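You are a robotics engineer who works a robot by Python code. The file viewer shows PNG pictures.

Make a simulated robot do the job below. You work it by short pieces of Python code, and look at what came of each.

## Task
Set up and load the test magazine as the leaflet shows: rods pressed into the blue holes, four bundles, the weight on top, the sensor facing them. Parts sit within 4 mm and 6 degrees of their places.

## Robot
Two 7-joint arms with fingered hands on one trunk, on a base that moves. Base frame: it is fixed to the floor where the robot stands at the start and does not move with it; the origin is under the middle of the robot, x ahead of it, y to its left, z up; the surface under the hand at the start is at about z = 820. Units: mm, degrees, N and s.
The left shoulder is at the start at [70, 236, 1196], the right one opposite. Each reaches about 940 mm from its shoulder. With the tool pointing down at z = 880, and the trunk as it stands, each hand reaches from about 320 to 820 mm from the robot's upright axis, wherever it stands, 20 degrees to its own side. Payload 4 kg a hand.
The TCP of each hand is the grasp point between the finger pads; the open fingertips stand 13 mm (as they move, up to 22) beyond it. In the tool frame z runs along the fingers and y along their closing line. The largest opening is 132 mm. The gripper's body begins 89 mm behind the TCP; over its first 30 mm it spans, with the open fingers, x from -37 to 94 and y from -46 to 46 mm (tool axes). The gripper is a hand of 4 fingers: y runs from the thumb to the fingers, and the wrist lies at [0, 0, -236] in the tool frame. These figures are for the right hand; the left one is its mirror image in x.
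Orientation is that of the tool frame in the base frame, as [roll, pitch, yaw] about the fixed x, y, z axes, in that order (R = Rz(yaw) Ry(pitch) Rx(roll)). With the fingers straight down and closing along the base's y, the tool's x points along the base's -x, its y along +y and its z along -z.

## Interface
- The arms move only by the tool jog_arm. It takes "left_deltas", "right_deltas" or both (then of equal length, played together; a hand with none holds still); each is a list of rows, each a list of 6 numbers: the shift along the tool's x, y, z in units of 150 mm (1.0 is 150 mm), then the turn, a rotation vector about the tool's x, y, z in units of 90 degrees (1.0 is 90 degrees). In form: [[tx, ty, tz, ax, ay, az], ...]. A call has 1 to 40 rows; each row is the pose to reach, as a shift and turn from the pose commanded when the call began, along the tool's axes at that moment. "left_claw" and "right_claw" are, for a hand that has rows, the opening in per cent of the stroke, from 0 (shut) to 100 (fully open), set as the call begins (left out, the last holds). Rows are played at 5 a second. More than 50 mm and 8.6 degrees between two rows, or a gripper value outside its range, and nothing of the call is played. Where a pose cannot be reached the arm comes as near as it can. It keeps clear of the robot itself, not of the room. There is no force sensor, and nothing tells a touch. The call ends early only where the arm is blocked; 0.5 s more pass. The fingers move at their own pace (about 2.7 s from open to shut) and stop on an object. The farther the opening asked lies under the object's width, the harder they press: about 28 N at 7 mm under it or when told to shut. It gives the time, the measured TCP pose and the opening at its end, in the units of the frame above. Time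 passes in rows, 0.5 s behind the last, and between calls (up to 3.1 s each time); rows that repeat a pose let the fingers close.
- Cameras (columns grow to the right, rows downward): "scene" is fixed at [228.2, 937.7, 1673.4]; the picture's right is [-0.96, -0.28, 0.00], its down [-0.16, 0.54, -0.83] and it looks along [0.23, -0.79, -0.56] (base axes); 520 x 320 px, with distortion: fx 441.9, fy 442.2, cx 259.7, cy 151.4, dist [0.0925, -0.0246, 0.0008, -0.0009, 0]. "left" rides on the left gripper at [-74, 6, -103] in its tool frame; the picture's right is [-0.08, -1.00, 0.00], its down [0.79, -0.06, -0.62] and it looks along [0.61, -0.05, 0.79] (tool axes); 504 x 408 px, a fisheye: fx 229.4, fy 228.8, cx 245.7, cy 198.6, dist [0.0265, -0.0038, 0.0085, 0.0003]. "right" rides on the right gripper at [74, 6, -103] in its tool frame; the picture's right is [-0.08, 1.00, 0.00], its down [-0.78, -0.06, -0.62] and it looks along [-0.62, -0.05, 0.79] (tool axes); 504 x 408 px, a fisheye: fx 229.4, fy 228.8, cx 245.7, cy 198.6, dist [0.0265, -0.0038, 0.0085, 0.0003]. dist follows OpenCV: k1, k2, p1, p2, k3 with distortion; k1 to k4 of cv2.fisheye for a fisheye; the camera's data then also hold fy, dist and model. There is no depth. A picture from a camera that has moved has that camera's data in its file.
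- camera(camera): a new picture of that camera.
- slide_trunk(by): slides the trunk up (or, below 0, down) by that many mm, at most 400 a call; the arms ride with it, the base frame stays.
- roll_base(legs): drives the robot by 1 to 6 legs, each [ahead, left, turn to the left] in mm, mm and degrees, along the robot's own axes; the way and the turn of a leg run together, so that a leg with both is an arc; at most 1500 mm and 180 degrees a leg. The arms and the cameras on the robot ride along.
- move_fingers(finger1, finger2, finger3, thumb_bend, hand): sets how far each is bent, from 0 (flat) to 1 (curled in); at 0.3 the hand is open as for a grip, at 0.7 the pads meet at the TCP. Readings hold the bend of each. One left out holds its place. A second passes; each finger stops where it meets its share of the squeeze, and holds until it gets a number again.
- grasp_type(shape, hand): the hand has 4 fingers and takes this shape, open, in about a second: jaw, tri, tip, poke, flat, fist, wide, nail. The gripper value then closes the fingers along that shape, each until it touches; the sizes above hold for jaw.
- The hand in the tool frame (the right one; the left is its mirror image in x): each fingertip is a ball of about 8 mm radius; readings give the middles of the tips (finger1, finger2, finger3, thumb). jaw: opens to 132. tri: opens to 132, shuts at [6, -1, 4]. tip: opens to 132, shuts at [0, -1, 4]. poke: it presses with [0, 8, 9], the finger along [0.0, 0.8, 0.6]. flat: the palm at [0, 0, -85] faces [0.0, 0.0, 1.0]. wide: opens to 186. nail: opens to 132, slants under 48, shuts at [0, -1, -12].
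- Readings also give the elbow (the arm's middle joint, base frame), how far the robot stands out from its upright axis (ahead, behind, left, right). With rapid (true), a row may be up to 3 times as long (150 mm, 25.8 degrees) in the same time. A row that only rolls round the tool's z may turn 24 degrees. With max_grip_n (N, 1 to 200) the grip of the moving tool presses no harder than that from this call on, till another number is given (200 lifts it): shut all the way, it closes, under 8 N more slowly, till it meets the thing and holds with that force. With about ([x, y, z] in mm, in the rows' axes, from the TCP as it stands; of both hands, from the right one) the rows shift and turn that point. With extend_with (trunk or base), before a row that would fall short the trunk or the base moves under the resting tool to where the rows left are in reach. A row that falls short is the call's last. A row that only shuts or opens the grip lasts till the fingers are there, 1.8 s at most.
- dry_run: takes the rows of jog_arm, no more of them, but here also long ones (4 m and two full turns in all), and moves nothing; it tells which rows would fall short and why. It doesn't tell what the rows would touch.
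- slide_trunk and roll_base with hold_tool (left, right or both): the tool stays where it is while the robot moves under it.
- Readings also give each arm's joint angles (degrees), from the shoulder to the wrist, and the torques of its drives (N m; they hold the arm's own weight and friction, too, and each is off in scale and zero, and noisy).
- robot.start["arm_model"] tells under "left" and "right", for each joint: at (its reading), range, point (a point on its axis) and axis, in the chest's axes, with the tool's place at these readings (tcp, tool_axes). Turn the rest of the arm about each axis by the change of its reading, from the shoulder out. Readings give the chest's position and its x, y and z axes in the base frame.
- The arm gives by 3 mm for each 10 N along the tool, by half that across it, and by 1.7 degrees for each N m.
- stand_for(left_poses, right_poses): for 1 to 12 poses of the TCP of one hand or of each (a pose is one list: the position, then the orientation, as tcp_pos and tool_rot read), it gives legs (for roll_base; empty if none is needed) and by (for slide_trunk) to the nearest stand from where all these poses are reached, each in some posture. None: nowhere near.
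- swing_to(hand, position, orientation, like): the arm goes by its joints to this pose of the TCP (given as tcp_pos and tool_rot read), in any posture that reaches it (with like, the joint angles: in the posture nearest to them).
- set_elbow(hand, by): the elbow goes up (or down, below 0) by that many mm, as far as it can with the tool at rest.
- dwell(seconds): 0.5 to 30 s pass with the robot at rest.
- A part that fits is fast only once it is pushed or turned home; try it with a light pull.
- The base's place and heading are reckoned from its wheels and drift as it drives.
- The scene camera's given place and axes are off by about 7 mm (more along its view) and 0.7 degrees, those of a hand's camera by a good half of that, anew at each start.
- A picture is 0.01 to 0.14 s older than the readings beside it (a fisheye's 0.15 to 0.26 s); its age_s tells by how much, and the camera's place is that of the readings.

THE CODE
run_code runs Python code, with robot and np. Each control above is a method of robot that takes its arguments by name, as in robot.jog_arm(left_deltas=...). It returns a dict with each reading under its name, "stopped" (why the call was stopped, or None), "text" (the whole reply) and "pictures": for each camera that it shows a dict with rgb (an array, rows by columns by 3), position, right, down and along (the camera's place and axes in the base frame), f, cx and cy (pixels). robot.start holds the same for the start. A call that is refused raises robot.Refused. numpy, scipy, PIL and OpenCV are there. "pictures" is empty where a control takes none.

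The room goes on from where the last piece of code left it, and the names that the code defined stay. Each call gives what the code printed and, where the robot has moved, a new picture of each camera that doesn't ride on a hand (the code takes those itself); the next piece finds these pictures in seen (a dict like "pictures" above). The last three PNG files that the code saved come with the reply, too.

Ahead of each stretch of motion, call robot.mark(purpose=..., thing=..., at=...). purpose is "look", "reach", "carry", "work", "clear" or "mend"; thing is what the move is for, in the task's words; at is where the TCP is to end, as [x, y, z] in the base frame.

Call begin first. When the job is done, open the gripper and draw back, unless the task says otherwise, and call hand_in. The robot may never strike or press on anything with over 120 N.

Request:
begin()

```text
The code runs in /workdir/runs/start0.
clock: 0.0
left_tcp_pos: [482.9, -43.4, 1170.3]
left_tool_rot: [179.9, -0.1, -180.0]
left_finger_gap: 131.9
left_shape: jaw
left_bend: [0.3, 0.3, 0.3, 0.3]
left_fingertips: [[-23.0, 74.2, 5.4], [0.5, 74.3, 4.9], [23.6, 74.0, 4.7], [0.0, -76.0, 3.7]]
left_joint angles: [144.5, -1.9, -115.9, 82.2, -72.0, 57.5, -99.5]
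left_joint torques: [16.31, 8.57, 2.97, -7.39, -0.06, 0.03, 0.05]
left_elbow: [284.1, 193.7, 1469.7]
right_tcp_pos: [355.9, -395.6, 1127.9]
right_tool_rot: [179.9, -0.1, 180.0]
right_finger_gap: 132.1
right_shape: jaw
right_bend: [0.3, 0.3, 0.3, 0.3]
right_fingertips: [[23.0, 74.3, 4.5], [0.3, 73.9, 5.1], [-22.9, 73.9, 5.1], [-0.7, -74.8, 3.8]]
right_joint angles: [5.9, 128.7, 17.1, 124.1, -83.6, 44.2, 40.7]
right_joint torques: [7.35, 11.58, 5.81, -4.73, 0.03, 0.08, 0.03]
right_elbow: [73.7, -498.2, 1422.5]
trunk travel left (down, up): [-675.0, 265.0]
robot x, y, heading: [0.6, -2.1, 0.0]
stands out: [584.0, 288.0, 299.0, 588.0]
chest position: [2.6, -1.6, 1195.5]
chest axes: [[1.0, 0.0, -0.0025], [0.0, 1.0, 0.0017], [0.0025, -0.0017, 1.0]]
at 0 s; pictures: scene
```

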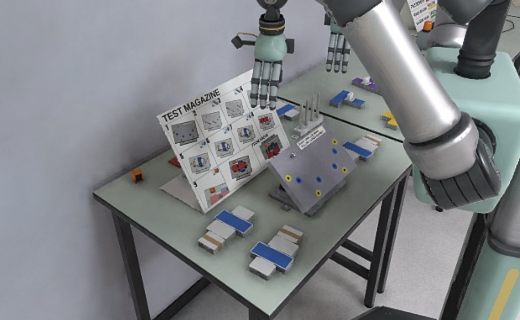

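```python
from PIL import Image
import cv2
print(robot.start.keys())
print(robot.start['arm_model'])
P={}
for c in ['scene','left','right']:
    r=robot.camera(camera=c)
    p=r['pictures'][c]; P[c]=p
    print(c,{k:v for k,v in p.items() if k!='rgb'})
    im=Image.fromarray(p['rgb']); im.resize((im.width*3,im.height*3),Image.LANCZOS).save(c+'.png')
```

```text
dict_keys(['stopped', 'text', 'clock', 'left_tcp_pos', 'left_tool_rot', 'left_finger_gap', 'left_shape', 'left_bend', 'left_fingertips', 'left_joint angles', 'left_joint torques', 'left_elbow', 'right_tcp_pos', 'right_tool_rot', 'right_finger_gap', 'right_shape', 'right_bend', 'right_fingertips', 'right_joint angles', 'right_joint torques', 'right_elbow', 'trunk travel left (down, up)', 'robot x, y, heading', 'stands out', 'chest position', 'chest axes', 'pictures', 'arm_model'])
{'left': {'at': [144.53, -1.88, -115.95, 82.23, -71.95, 57.5, -99.47], 'range': [[-66.0, 170.0], [-23.0, 147.0], [-147.0, 147.0], [2.0, 144.0], [-84.0, 84.0], [-115.0, 115.0], [-172.0, 172.0]], 'point': [[67.0, 164.3, 0.2], [67.0, 237.5, 0.0], [127.2, 234.3, 85.0], [278.4, 198.4, 274.7], [411.2, -49.6, 255.6], [476.6, -38.8, 213.6], [476.8, -38.9, 158.6]], 'axis': [[0.0, -1.0, 0.0017], [-0.8159, 0.001, 0.5782], [-0.5779, 0.0315, -0.8155], [0.7419, 0.4365, -0.5089], [-0.5267, -0.0903, -0.8453], [-0.1646, 0.9864, -0.0028], [-0.004, 0.0022, 1.0]], 'slides': [False, False, False, False, False, False, False], 'tcp': [477.6, -39.3, -22.7], 'tool_axes': [[-1.0, -0.0001, -0.004], [0.0, 1.0, -0.0022], [0.004, -0.0022, -1.0]]}, 'right': {'at': [5.85, 128.71, 17.11, 124.07, -83.63, 44.18, 40.69], 'range': [[-66.0, 170.0], [-23.0, 147.0], [-147.0, 147.0], [2.0, 144.0], [-84.0, 84.0], [-115.0, 115.0], [-172.0, 172.0]], 'point': [[67.0, -160.2, 0.7],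 [67.0, -233.5, 0.8], [60.2, -314.7, 65.8], [73.4, -498.4, 227.6], [313.2, -350.2, 227.9], [349.1, -391.8, 171.8], [349.4, -391.9, 116.8]], 'axis': [[0.0, -1.0, 0.0017], [-0.9945, -0.0002, -0.1045], [-0.0653, -0.7793, 0.6232], [-0.3706, 0.5989, 0.71], [0.465, -0.5421, 0.7], [0.758, 0.6523, 0.0017], [0.004, -0.0021, -1.0]], 'slides': [False, False, False, False, False, False, False], 'tcp': [350.1, -392.3, -64.5], 'tool_axes': [[-1.0, -0.0004, -0.004], [-0.0004, 1.0, -0.0021], [0.004, -0.0021, -1.0]]}}
scene {'position': array([ 228.2,  937.7, 1673.4]), 'right': array([-0.9597, -0.2809,  0.    ]), 'down': array([-0.158 ,  0.5398, -0.8269]), 'along': array([ 0.2323, -0.7936, -0.5624]), 'f': 441.9, 'cx': 259.7, 'cy': 151.4, 'fy': 442.2, 'dist': array([ 0.0925, -0.0246,  0.0008, -0.0009,  0.    ]), 'model': 'radial', 'age_s': 0.036}
left {'position': array([ 559. ,  -38.6, 1272.6]), 'right': array([ 0.0764, -0.9971, -0.0012]), 'down': array([-0.7843, -0.0609,  0.6174]), 'along': array([-0.6156, -0.0462, -0.7866]), 'f': 229.4, 'cx': 245.7, 'cy': 198.6, 'fy': 228.8, 'dist': array([ 0.0265, -0.0038,  0.0085,  0.0003]), 'model': 'fisheye', 'age_s': 0.163}
right {'position': array([ 280.6, -390.7, 1231.1]), 'right': array([ 7.820e-02,  9.969e-01, -6.000e-04]), 'down': array([ 0.7857, -0.0612,  0.6156]), 'along': array([ 0.6136, -0.0486, -0.7881]), 'f': 229.4, 'cx': 245.7, 'cy': 198.6, 'fy': 228.8, 'dist': array([ 0.0265, -0.0038,  0.0085,  0.0003]), 'model': 'fisheye', 'age_s': 0.234}
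at 0 s; pictures: scene.png, left.png, right.png
```

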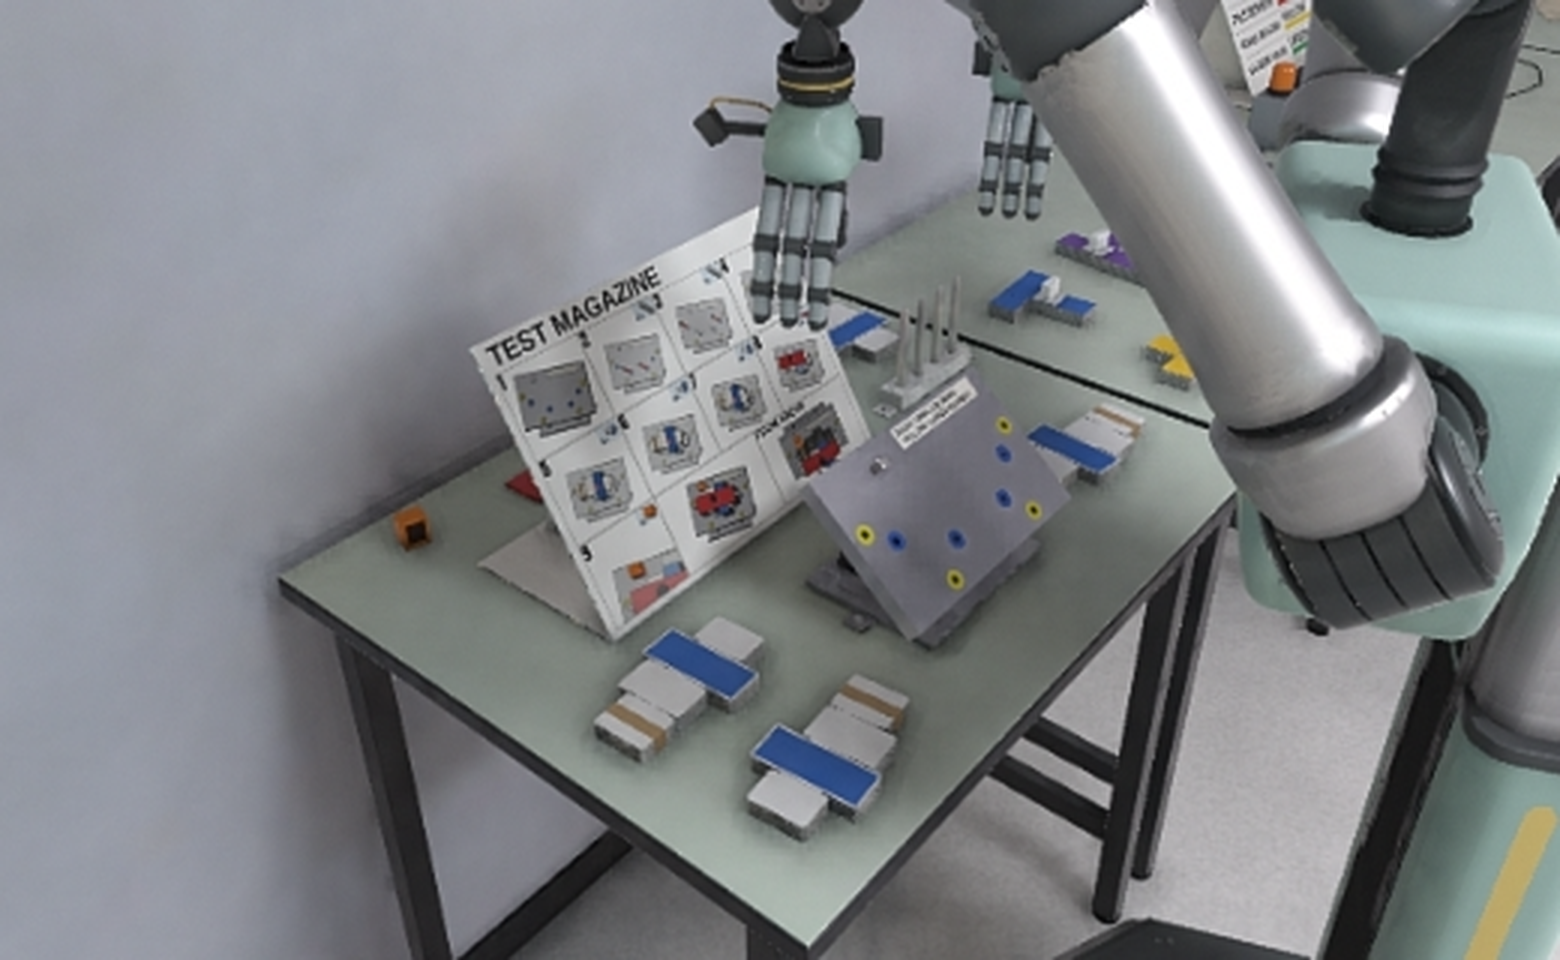

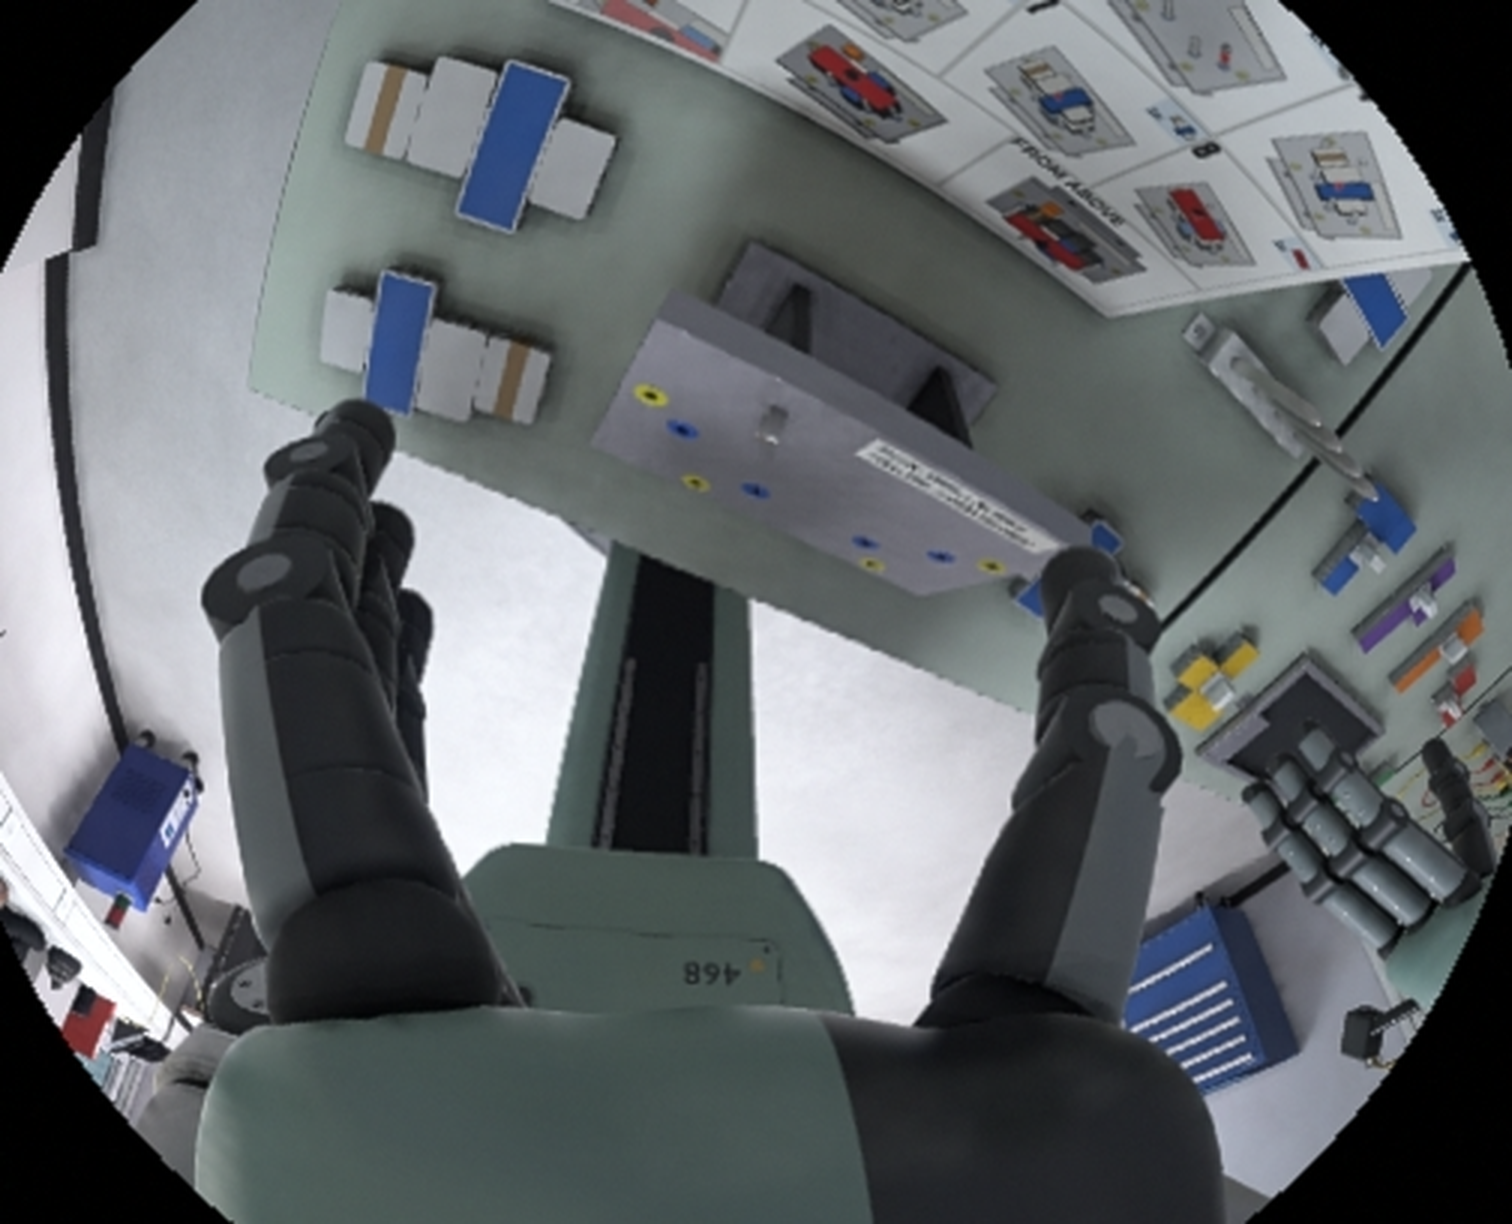

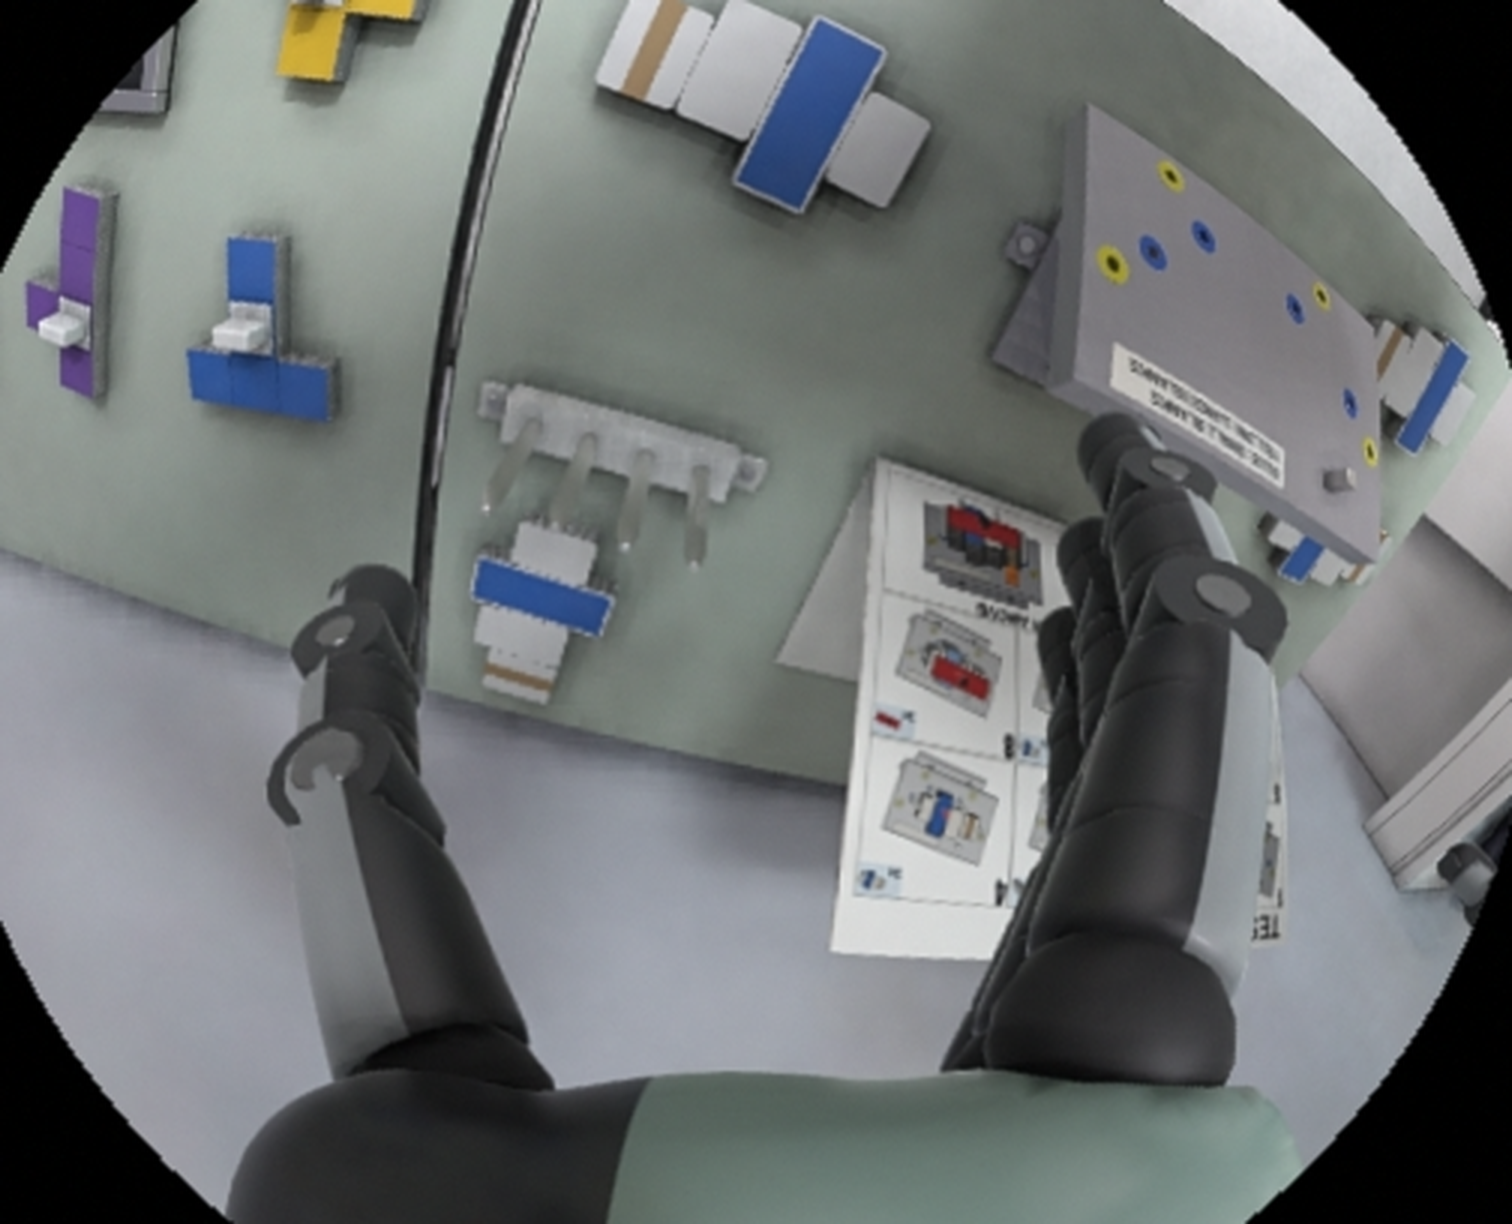

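```python
from scipy.spatial.transform import Rotation as Rot
np.set_printoptions(precision=1,suppress=True,linewidth=160)
def Kof(p): return np.array([[p['f'],0,p['cx']],[0,p['fy'],p['cy']],[0,0,1.]])
def Rof(p):
    M=np.array([p['right'],p['down'],p['along']],float)
    u,s,vt=np.linalg.svd(M); return u@vt
def proj(p,X):
    X=np.asarray(X,float); sh=X.shape[:-1]
    c=(X.reshape(-1,3)-p['position'])@Rof(p).T
    d=p['dist']
    if p['model']=='fisheye':
        r=np.hypot(c[:,0],c[:,1])+1e-12; th=np.arctan2(r,c[:,2])
        td=th*(1+d[0]*th**2+d[1]*th**4+d[2]*th**6+d[3]*th**8)
        x=c[:,0]/r*td; y=c[:,1]/r*td
    else:
        a=c[:,0]/c[:,2]; b=c[:,1]/c[:,2]; r2=a*a+b*b
        k=1+d[0]*r2+d[1]*r2**2+d[4]*r2**3
        x=a*k+2*d[2]*a*b+d[3]*(r2+2*a*a); y=b*k+d[2]*(r2+2*b*b)+2*d[3]*a*b
    return np.stack([x*p['f']+p['cx'],y*p['fy']+p['cy']],-1).reshape(sh+(2,))
def ray(p,uv):
    u,v=uv; d=p['dist']
    x=(u-p['cx'])/p['f']; y=(v-p['cy'])/p['fy']
    if p['model']=='fisheye':
        td=np.hypot(x,y)+1e-12; th=td
        for _ in range(30):
            th-= (th*(1+d[0]*th**2+d[1]*th**4+d[2]*th**6+d[3]*th**8)-td)/(1+3*d[0]*th**2+5*d[1]*th**4+7*d[2]*th**6+9*d[3]*th**8)
        c=np.array([x/td*np.sin(th),y/td*np.sin(th),np.cos(th)])
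    else:
        q=cv2.undistortPoints(np.array([[[u,v]]],float),Kof(p),np.array(d))[0,0]
        c=np.array([q[0],q[1],1.]); c/=np.linalg.norm(c)
    return Rof(p).T@c
def onplane(p,uv,z=None,n=None,o=None):
    r=ray(p,uv)
    if z is not None: n=np.array([0,0,1.]); o=np.array([0,0,z])
    t=np.dot(o-p['position'],n)/np.dot(r,n); return p['position']+t*r
def tri(obs):
    A=np.zeros((3,3)); b=np.zeros(3)
    for p,uv in obs:
        r=ray(p,uv); M=np.eye(3)-np.outer(r,r); A+=M; b+=M@p['position']
    X=np.linalg.solve(A,b)
    return X,[round(float(np.linalg.norm(np.cross(X-p['position'],ray(p,uv)))),1) for p,uv in obs]
def rect(p,o,ex,ey,w,h,s=3):
    # image x along ex, y along ey; o = top-left; w,h mm; s px/mm
    a=(np.arange(int(w*s))+0.5)/s; b=(np.arange(int(h*s))+0.5)/s
    X=np.asarray(o,float)+a[None,:,None]*np.asarray(ex,float)+b[:,None,None]*np.asarray(ey,float)
    uv=proj(p,X).astype(np.float32)
    return cv2.remap(p['rgb'],uv[...,0],uv[...,1],cv2.INTER_CUBIC)
def crop(p,u0,v0,u1,v1,s,name,grid=10):
    im=cv2.resize(p['rgb'][v0:v1,u0:u1],None,fx=s,fy=s,interpolation=cv2.INTER_CUBIC).copy()
    if grid:
        for u in range((u0//grid+1)*grid,u1,grid):
            x=int((u-u0+0.5)*s); cv2.line(im,(x,0),(x,10),(255,0,0),1); 
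            if u%(2*grid)==0: cv2.putText(im,str(u),(x-12,22),0,0.4,(255,0,0),1)
        for v in range((v0//grid+1)*grid,v1,grid):
            y=int((v-v0+0.5)*s); cv2.line(im,(0,y),(10,y),(255,0,0),1)
            if v%(2*grid)==0: cv2.putText(im,str(v),(12,y+4),0,0.4,(255,0,0),1)
    Image.fromarray(im).save(name); return im
def s3(x,y): return ((x+0.5)/3-0.5,(y+0.5)/3-0.5)
S,L,R_=P['scene'],P['left'],P['right']
pts={'yA':[(865,534),(651,395),(1371,452)],'bA':[(897,541),(682,429),(1350,403)],'yB':[(955,579),(695,483),(1321,296)],'bB':[(957,539),(755,491),(1295,308)],
'bC':[(1004,498),(865,542),(1203,237)],'yC':[(1033,510),(872,564),(1170,176)],'bD':[(1004,453),(940,556),(1153,252)],'yD':[(1004,425),(991,566),(1113,264)],'peg':[(881,465),(770,432),(1346,477)]}
H0={}
for k,v in pts.items():
    X,e=tri([(S,s3(*v[0])),(L,s3(*v[1])),(R_,s3(*v[2]))]); H0[k]=X; print(k,X,e)
print('leaf',tri([(S,s3(616,640)),(L,s3(549,3))]))
print('leaf BR',tri([(R_,s3(877,459)),(L,s3(1110,318))]))
for q in [(280,580),(808,950)]: print(onplane(S,s3(*q),820))
print('sensor',onplane(S,s3(412,528),835),'weight',onplane(S,s3(520,485),830))
crop(S,150,60,300,220,8,'a.png')
```

```text
yA [425.7  -5.2 933.5] [2.1, 2.8, 4.0]
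bA [399.7 -22.1 917.9] [3.0, 3.4, 4.8]
yB [344.2 -30.6 878.1] [3.1, 4.3, 5.4]
bB [350.5 -68.5 895.6] [3.2, 4.0, 5.1]
bC [ 317.4 -145.6  895.6] [3.9, 4.5, 5.1]
yC [ 288.1 -159.1  877.3] [3.4, 4.7, 5.2]
bD [ 325.7 -190.9  918.2] [3.6, 4.6, 4.8]
yD [ 331.  -220.9  932.4] [3.1, 4.7, 4.8]
peg [424.9 -65.8 969.5] [1.0, 2.5, 3.0]
leaf (array([640.6,  79.2, 823.5]), [0.1, 0.1])
leaf BR (array([ 482.5, -311.3,  825.5]), [6.5, 6.5])
[995.6  84.2 820. ]
[379.9 346.3 820. ]
sensor [901.9 -10.4 835. ] weight [ 832.6 -117.3  830. ]
at 0 s; pictures: a.png
```

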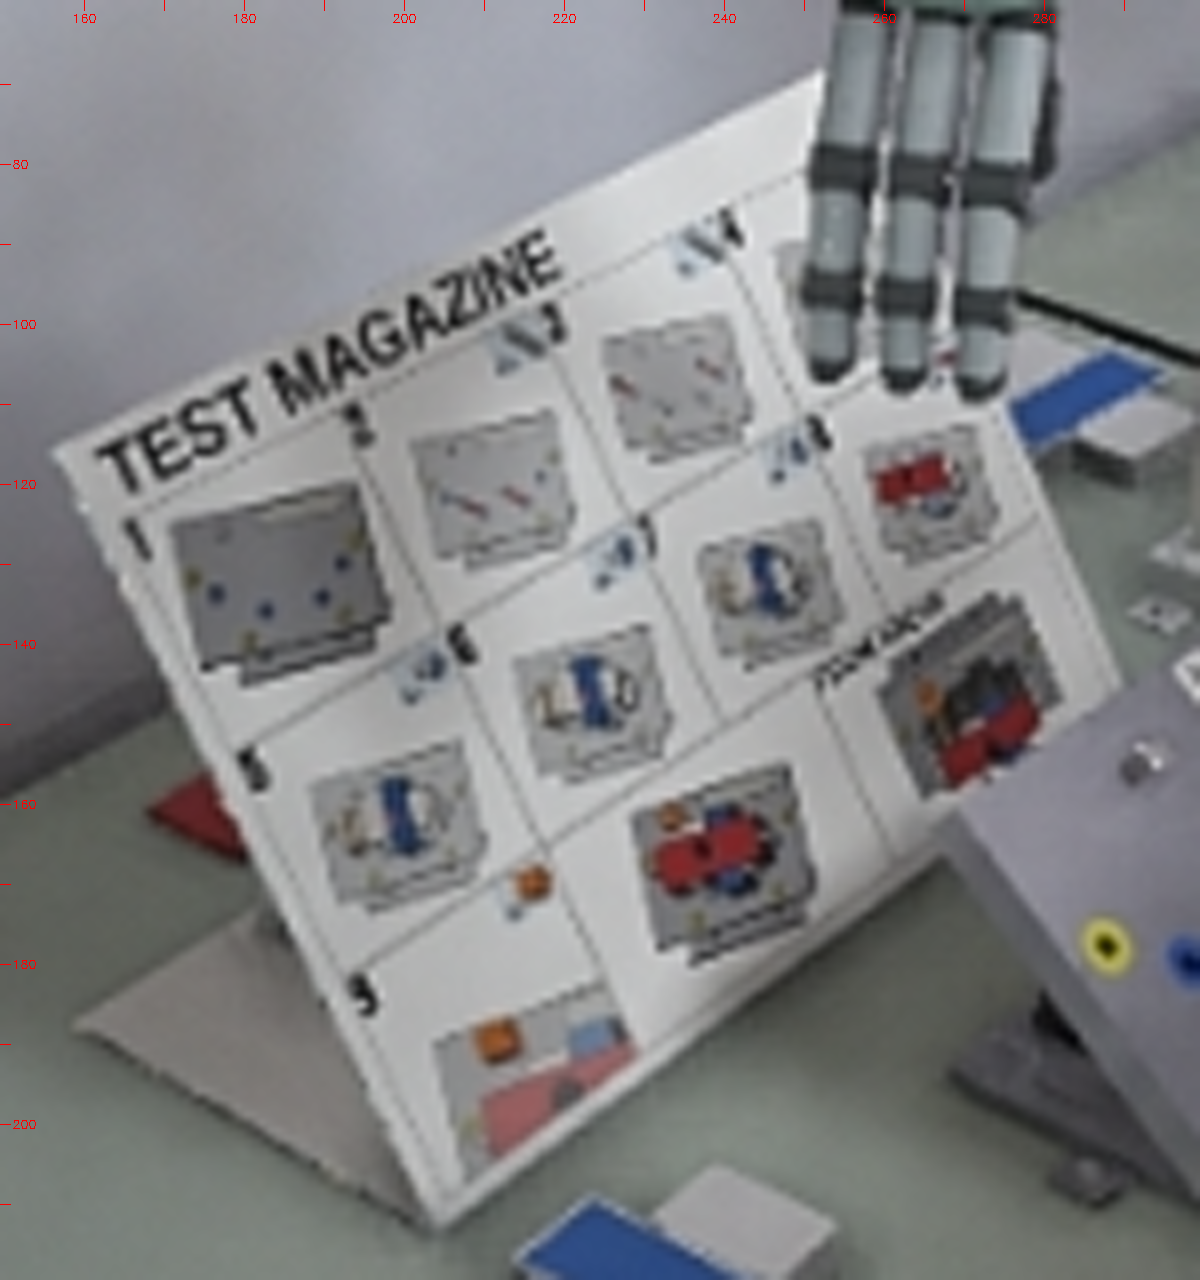

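```python
th=np.radians(-23); A=np.array([np.cos(th),np.sin(th),0]); B=np.array([-np.sin(th),np.cos(th),0]); Z=np.array([0,0,1.])
def T(X): X=np.asarray(X); return np.stack([X@A,X@B,X[...,2]],-1)
def W(a,b,z): return a*A+b*B+z*Z
for k,v in H0.items(): print(k,T(v))
BL=onplane(S,s3(616,640),820); print('BL',T(BL))
print('BR',T(onplane(R_,s3(877,459),820)),T(onplane(L,s3(1110,318),820)))
TL=onplane(S,s3(472,346),n=B,o=BL); print('TL',T(TL))
BR=onplane(R_,s3(877,459),820)
TR=onplane(R_,s3(833,951),n=B,o=BR); print('TR',T(TR))
print('back foot',T(onplane(S,s3(479,565),820)),T(onplane(R_,s3(778,662),820)))
print('sensor',T(onplane(S,s3(412,528),835)),'weight',T(onplane(S,s3(507,485),830)))
ims=[rect(p,W(1000,500,835),-B,-A,1000,850,1.2) for p in (S,L,R_)]
for im,n in zip(ims,'abc'):
    im=im.copy()
    for b in range(500,-500,-100):
        x=int((500-b)*1.2); cv2.line(im,(x,0),(x,im.shape[0]),(255,0,0),1); cv2.putText(im,str(b),(x+2,12),0,0.4,(255,0,0),1)
    for a in range(1000,150,-100):
        y=int((1000-a)*1.2); cv2.line(im,(0,y),(im.shape[1],y),(255,0,0),1); cv2.putText(im,str(a),(2,y+24),0,0.4,(255,0,0),1)
    Image.fromarray(im).save(n+'.png')
```

```text
yA [393.9 161.5 933.5]
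bA [376.6 135.8 917.9]
yB [328.8 106.4 878.1]
bB [349.4  73.9 895.6]
bC [349.1 -10.  895.6]
yC [327.4 -33.9 877.3]
bD [374.4 -48.5 918.2]
yD [391.  -74.  932.4]
peg [416.8 105.4 969.5]
BL [561.8 320.7 820. ]
BR [574.6 -97.4 820. ] [560.  -98.4 820. ]
TL [ 717.5  320.7 1082.7]
TR [ 715.6  -97.4 1091.5]
back foot [749.7 328.4 820. ] [769.7 -95.5 820. ]
sensor [834.3 342.9 835. ] weight [823.2 226.2 830. ]
at 0 s; pictures: a.png, b.png, c.png
```

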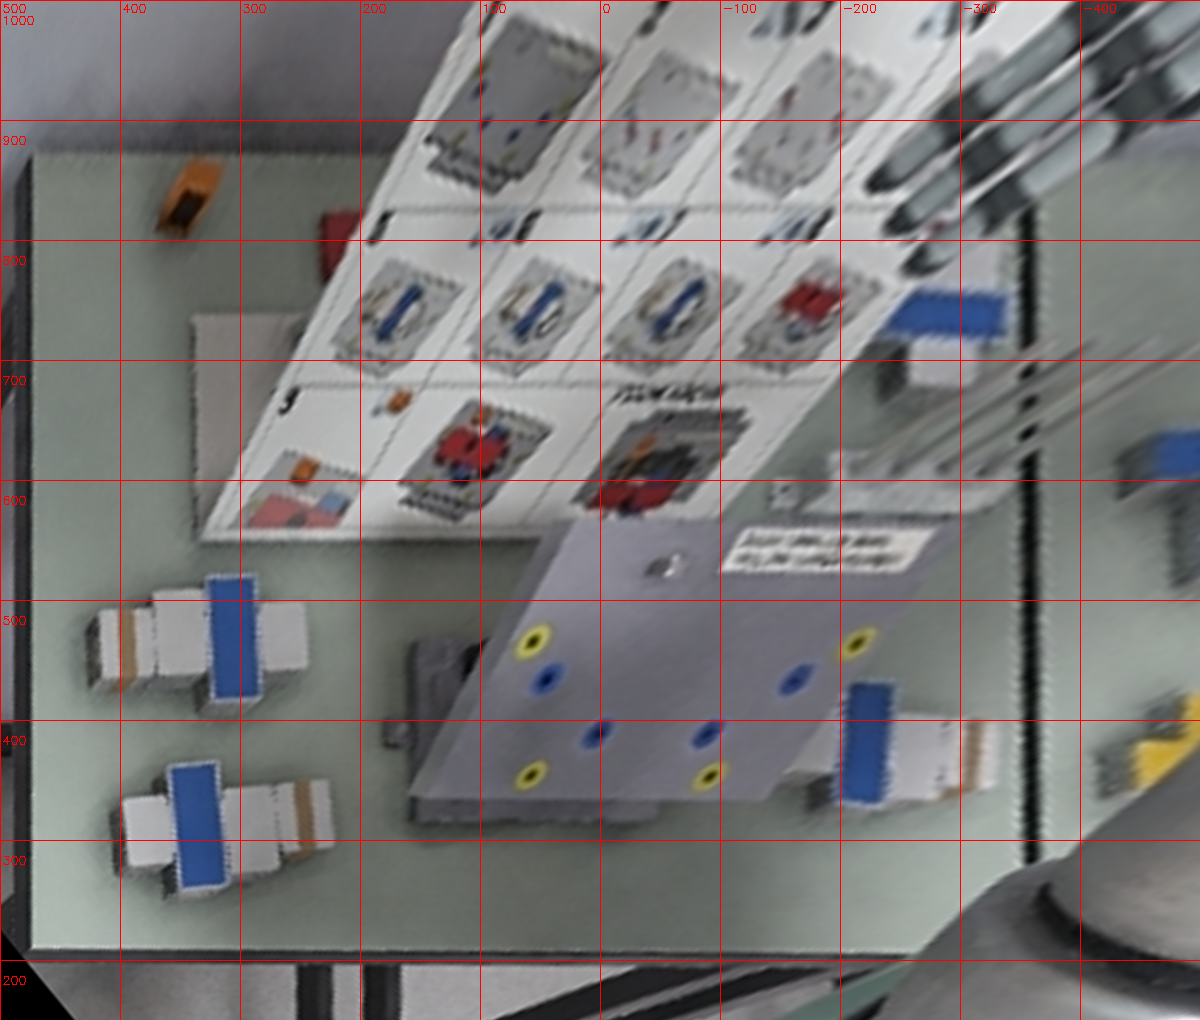

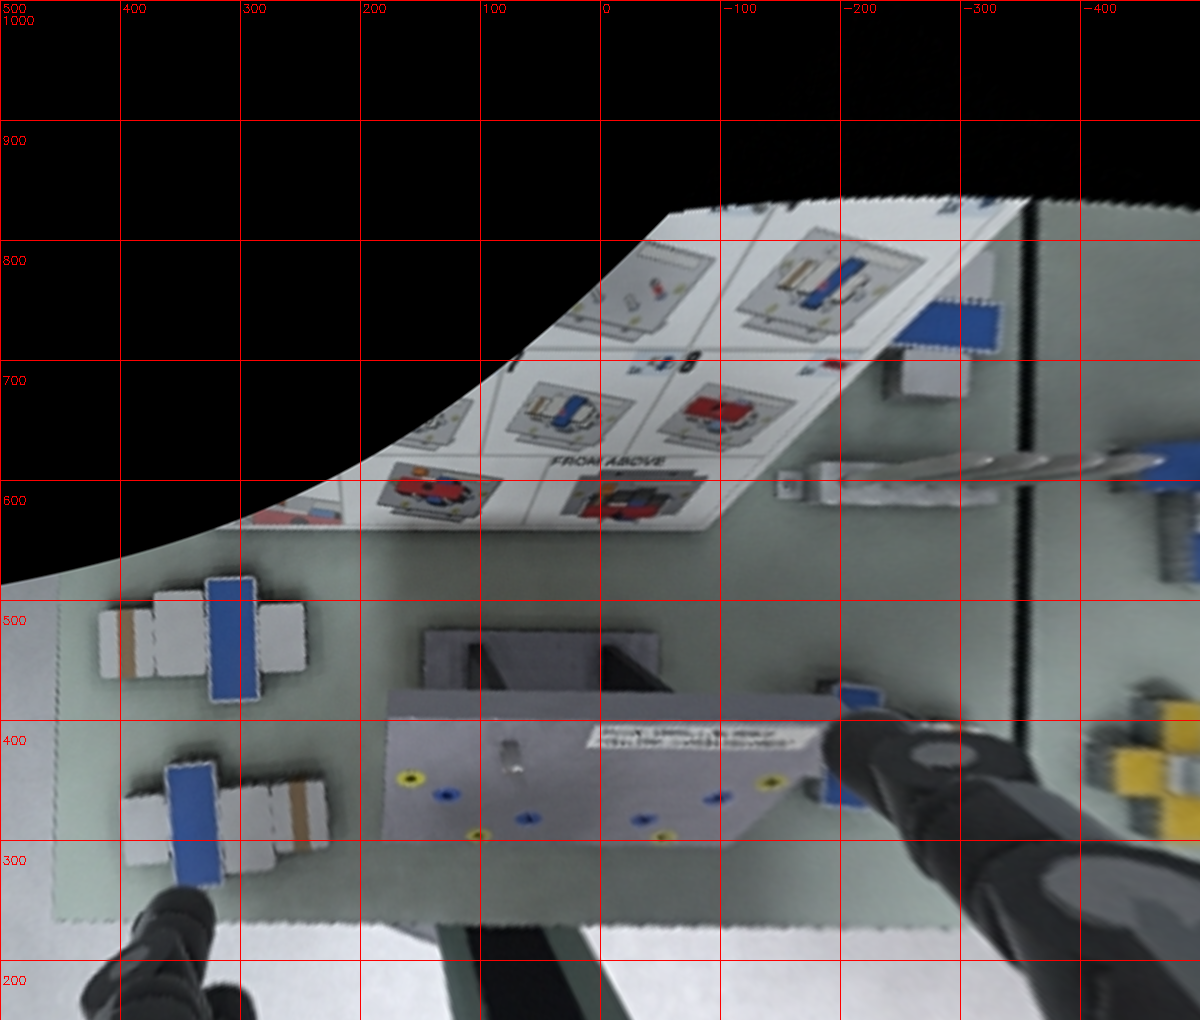

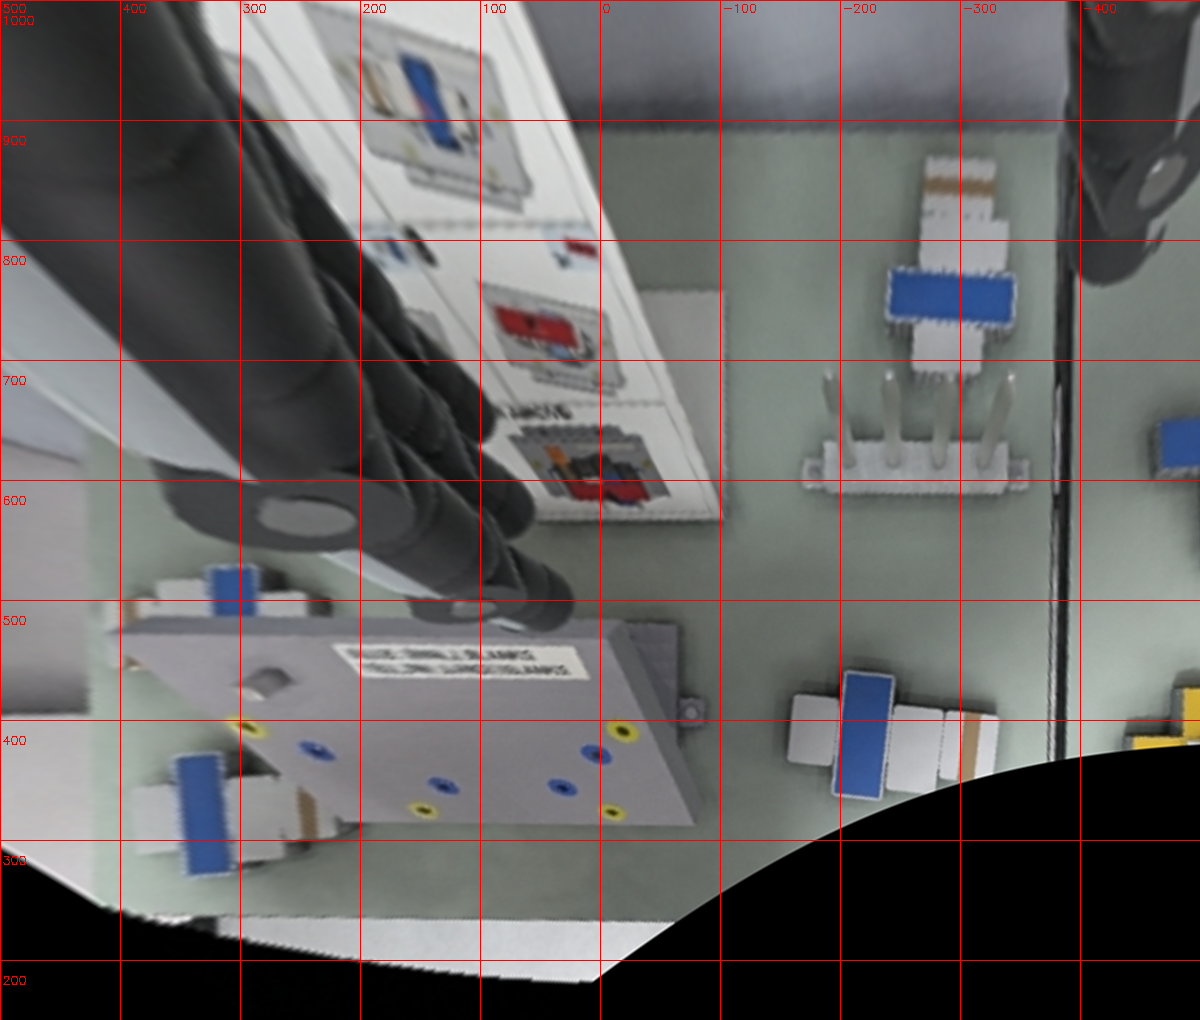

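```python
up=np.cos(np.radians(30))*Z+np.sin(np.radians(30))*A
for p,a0,n in [(S,562,'a'),(L,560,'b'),(R_,574,'c')]:
    o=W(a0,335,820)+up*320
    Image.fromarray(rect(p,o,-B,-up,445,330,3)).save(n+'.png')
```

```text
at 0 s; pictures: a.png, b.png, c.png
```

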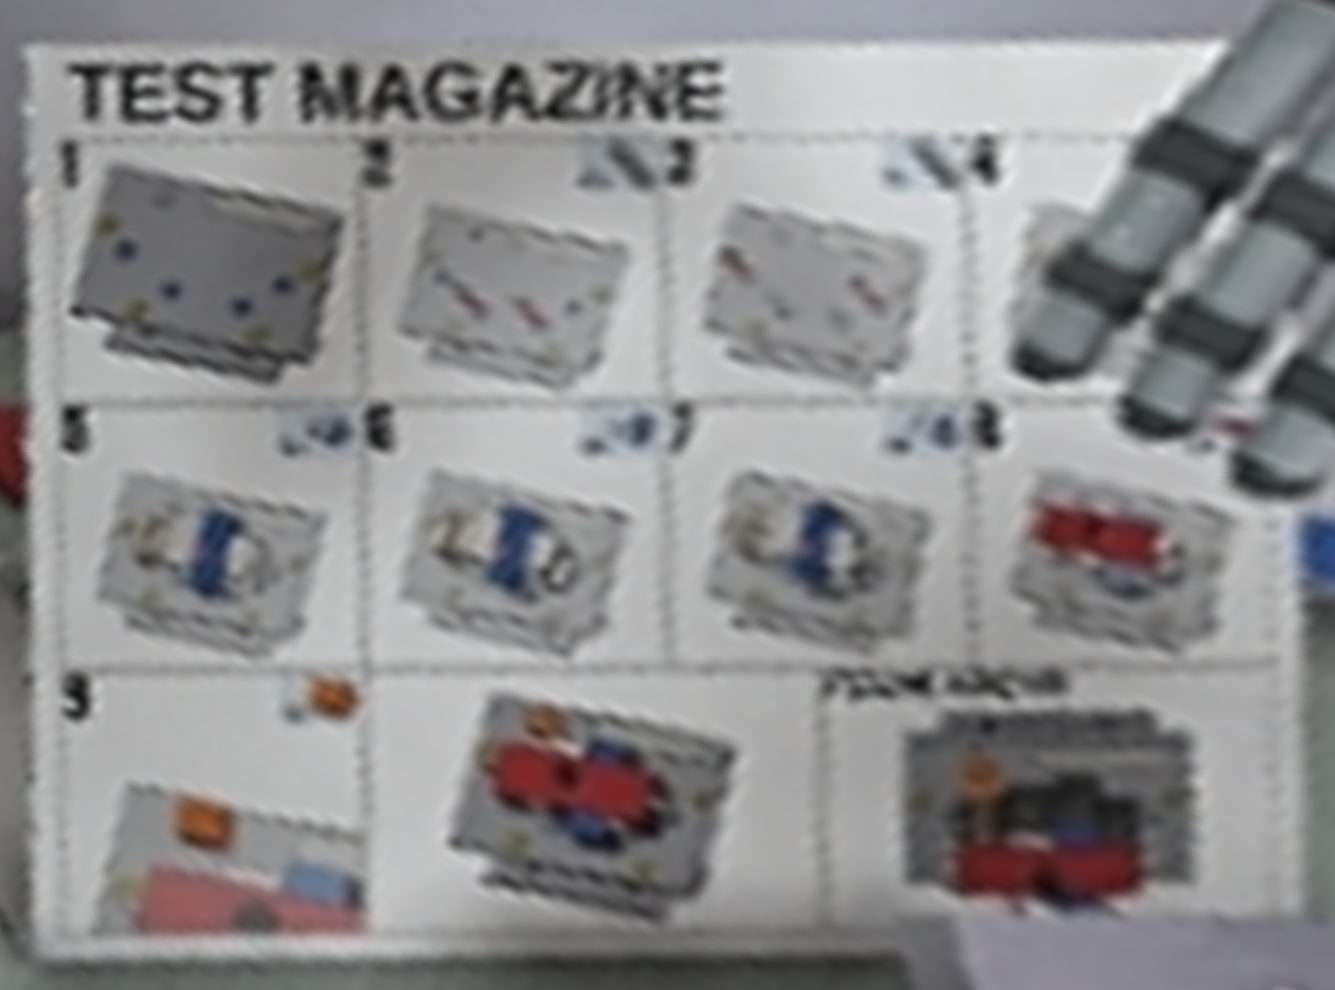

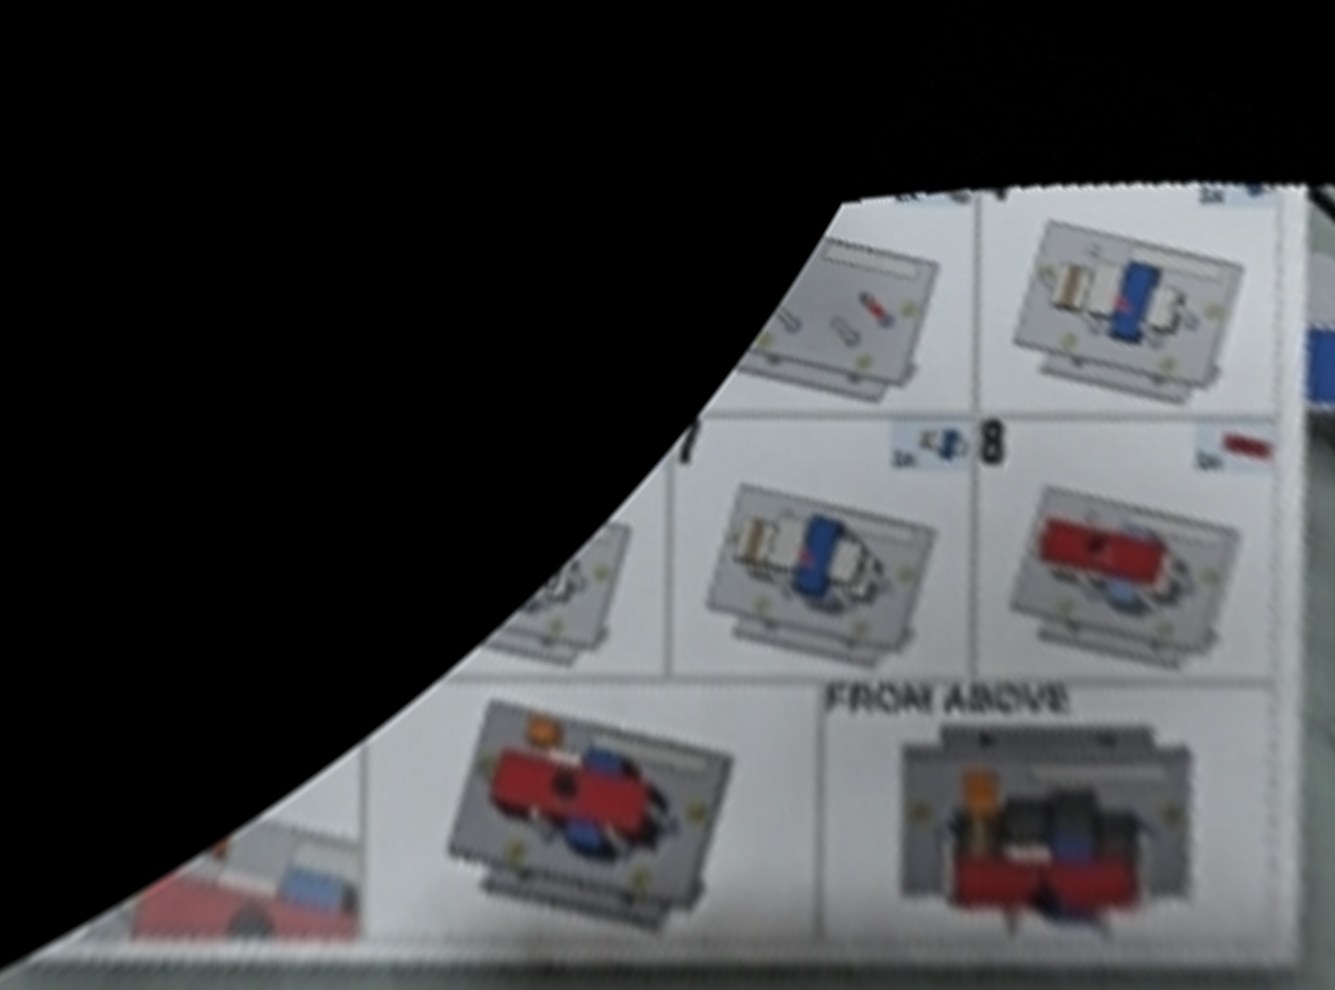

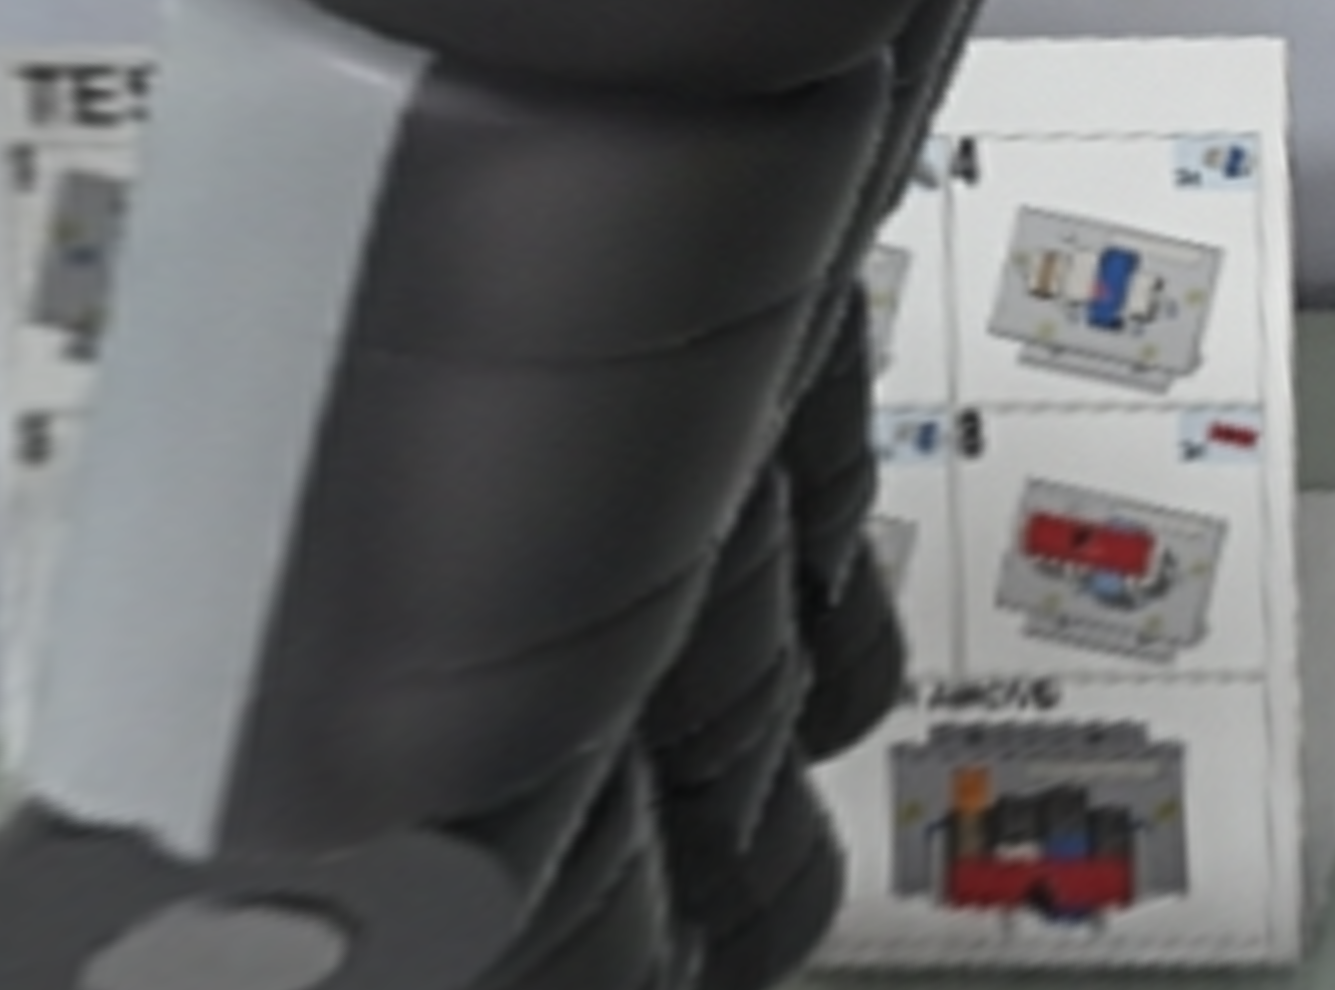

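```python
from scipy.optimize import least_squares
AM=robot.start['arm_model']
def rv(v): return Rot.from_rotvec(v).as_matrix()
def rod_(ax,t):
    x,y,z=ax; c=np.cos(t); s=np.sin(t); C=1-c
    return np.array([[c+x*x*C,x*y*C-z*s,x*z*C+y*s],[y*x*C+z*s,c+y*y*C,y*z*C-x*s],[z*x*C-y*s,z*y*C+x*s,c+z*z*C]])
MD={}
for h in AM:
    m=AM[h]; ax=np.array(m['axis']); ax/=np.linalg.norm(ax,axis=1)[:,None]
    MD[h]=dict(q0=np.array(m['at']),ax=ax,pt=np.array(m['point']),tcp=np.array(m['tcp']),R=np.array(m['tool_axes']).T,rng=np.array(m['range']))
def fk(h,q):
    m=MD[h]; Rm=np.eye(3); t=np.zeros(3); pts=[]; axs=[]
    for i in range(7):
        pts.append(Rm@m['pt'][i]+t); axs.append(Rm@m['ax'][i])
        Ri=rod_(m['ax'][i],np.radians(q[i]-m['q0'][i])); ti=m['pt'][i]-Ri@m['pt'][i]
        t=Rm@ti+t; Rm=Rm@Ri
    return Rm@m['tcp']+t,Rm@m['R'],np.array(pts),np.array(axs)
def chest(r): return np.array(r['chest position']),np.array(r['chest axes']).T
def pose(r,h): return np.array(r[h+'_tcp_pos']),Rot.from_euler('xyz',r[h+'_tool_rot'],degrees=True).as_matrix()
st=robot.start; c0,Rc=chest(st)
im=cv2.resize(S['rgb'],None,fx=3,fy=3,interpolation=cv2.INTER_CUBIC)
for h in AM:
    p,Rr,pts,axs=fk(h,st[h+'_joint angles']); w=np.vstack([pts,p])@Rc.T+c0
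    print(h,w[-1],st[h+'_tcp_pos']); print(w)
    uv=(proj(S,w)+0.5)*3
    for i in range(len(w)):
        d=np.linalg.norm(w[i]-S['position'])
        cv2.circle(im,tuple(uv[i].astype(int)),int(50/d*442*3),(255,0,0),1)
        if i: cv2.line(im,tuple(uv[i-1].astype(int)),tuple(uv[i].astype(int)),(255,255,0),1)
    p,Rr,pts,axs=fk(h,np.zeros(7)); print('zero',p,Rr.round(2).tolist()); print(pts); print(axs)
for x in (0,50,100,150):
  for y in (-150,0,150):
    for z in (1100,1196,1290):
        u=(proj(S,[x,y,z])+0.5)*3; cv2.circle(im,tuple(u.astype(int)),3,(0,0,255),-1); cv2.putText(im,f'{x},{y},{z}',tuple(u.astype(int)),0,0.35,(0,0,255),1)
Image.fromarray(im).save('a.png')
crop(R_,150,115,270,245,8,'b.png')
crop(S,280,80,340,150,14,'c.png')
```

```text
left [ 480.   -41.1 1171.5] [482.9, -43.4, 1170.3]
[[  69.6  162.7 1195.8]
 [  69.6  235.9 1195.7]
 [ 130.1  232.5 1280.5]
 [ 281.8  196.2 1469.7]
 [ 414.4  -51.9 1450. ]
 [ 479.7  -41.  1407.8]
 [ 479.7  -41.  1352.8]
 [ 480.   -41.1 1171.5]]
zero [  69.5  235.8 -942.3] [[0.0, 1.0, 0.0], [1.0, -0.0, -0.0], [-0.0, 0.0, -1.0]]
[[  67.   164.3    0.2]
 [  67.   237.5    0.1]
 [  67.2  237.4 -104.1]
 [  99.3  237.  -347.2]
 [  68.6  236.5 -627.5]
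 [  68.9  236.4 -706. ]
 [  69.   236.2 -761. ]]
[[ 0. -1.  0.]
 [ 1.  0.  0.]
 [-0.  0.  1.]
 [-0. -1.  0.]
 [ 1. -0.  0.]
 [-0. -1.  0.]
 [-0.  0.  1.]]
right [ 352.5 -393.6 1129.5] [355.9, -395.6, 1127.9]
[[  69.6 -161.8 1195.8]
 [  69.6 -235.1 1195.7]
 [  62.9 -316.4 1260.6]
 [  76.4 -500.4 1422. ]
 [ 316.1 -352.2 1422.1]
 [ 352.  -393.6 1365.8]
 [ 352.2 -393.6 1310.8]
 [ 352.5 -393.6 1129.5]]
zero [  69.5 -235.2 -941.5] [[0.0, 1.0, 0.0], [1.0, -0.0, -0.0], [-0.0, 0.0, -1.0]]
[[  67.  -160.2    0.7]
 [  67.  -233.5    0.8]
 [  67.3 -233.7 -103.4]
 [  99.3 -234.1 -346.5]
 [  68.7 -234.7 -626.7]
 [  68.9 -234.8 -705.2]
 [  69.  -234.9 -760.2]]
[[ 0. -1.  0.]
 [-1. -0. -0.]
 [ 0. -0. -1.]
 [-0. -1.  0.]
 [-1. -0. -0.]
 [-0. -1.  0.]
 [ 0. -0. -1.]]
at 0 s; pictures: a.png, b.png, c.png
```

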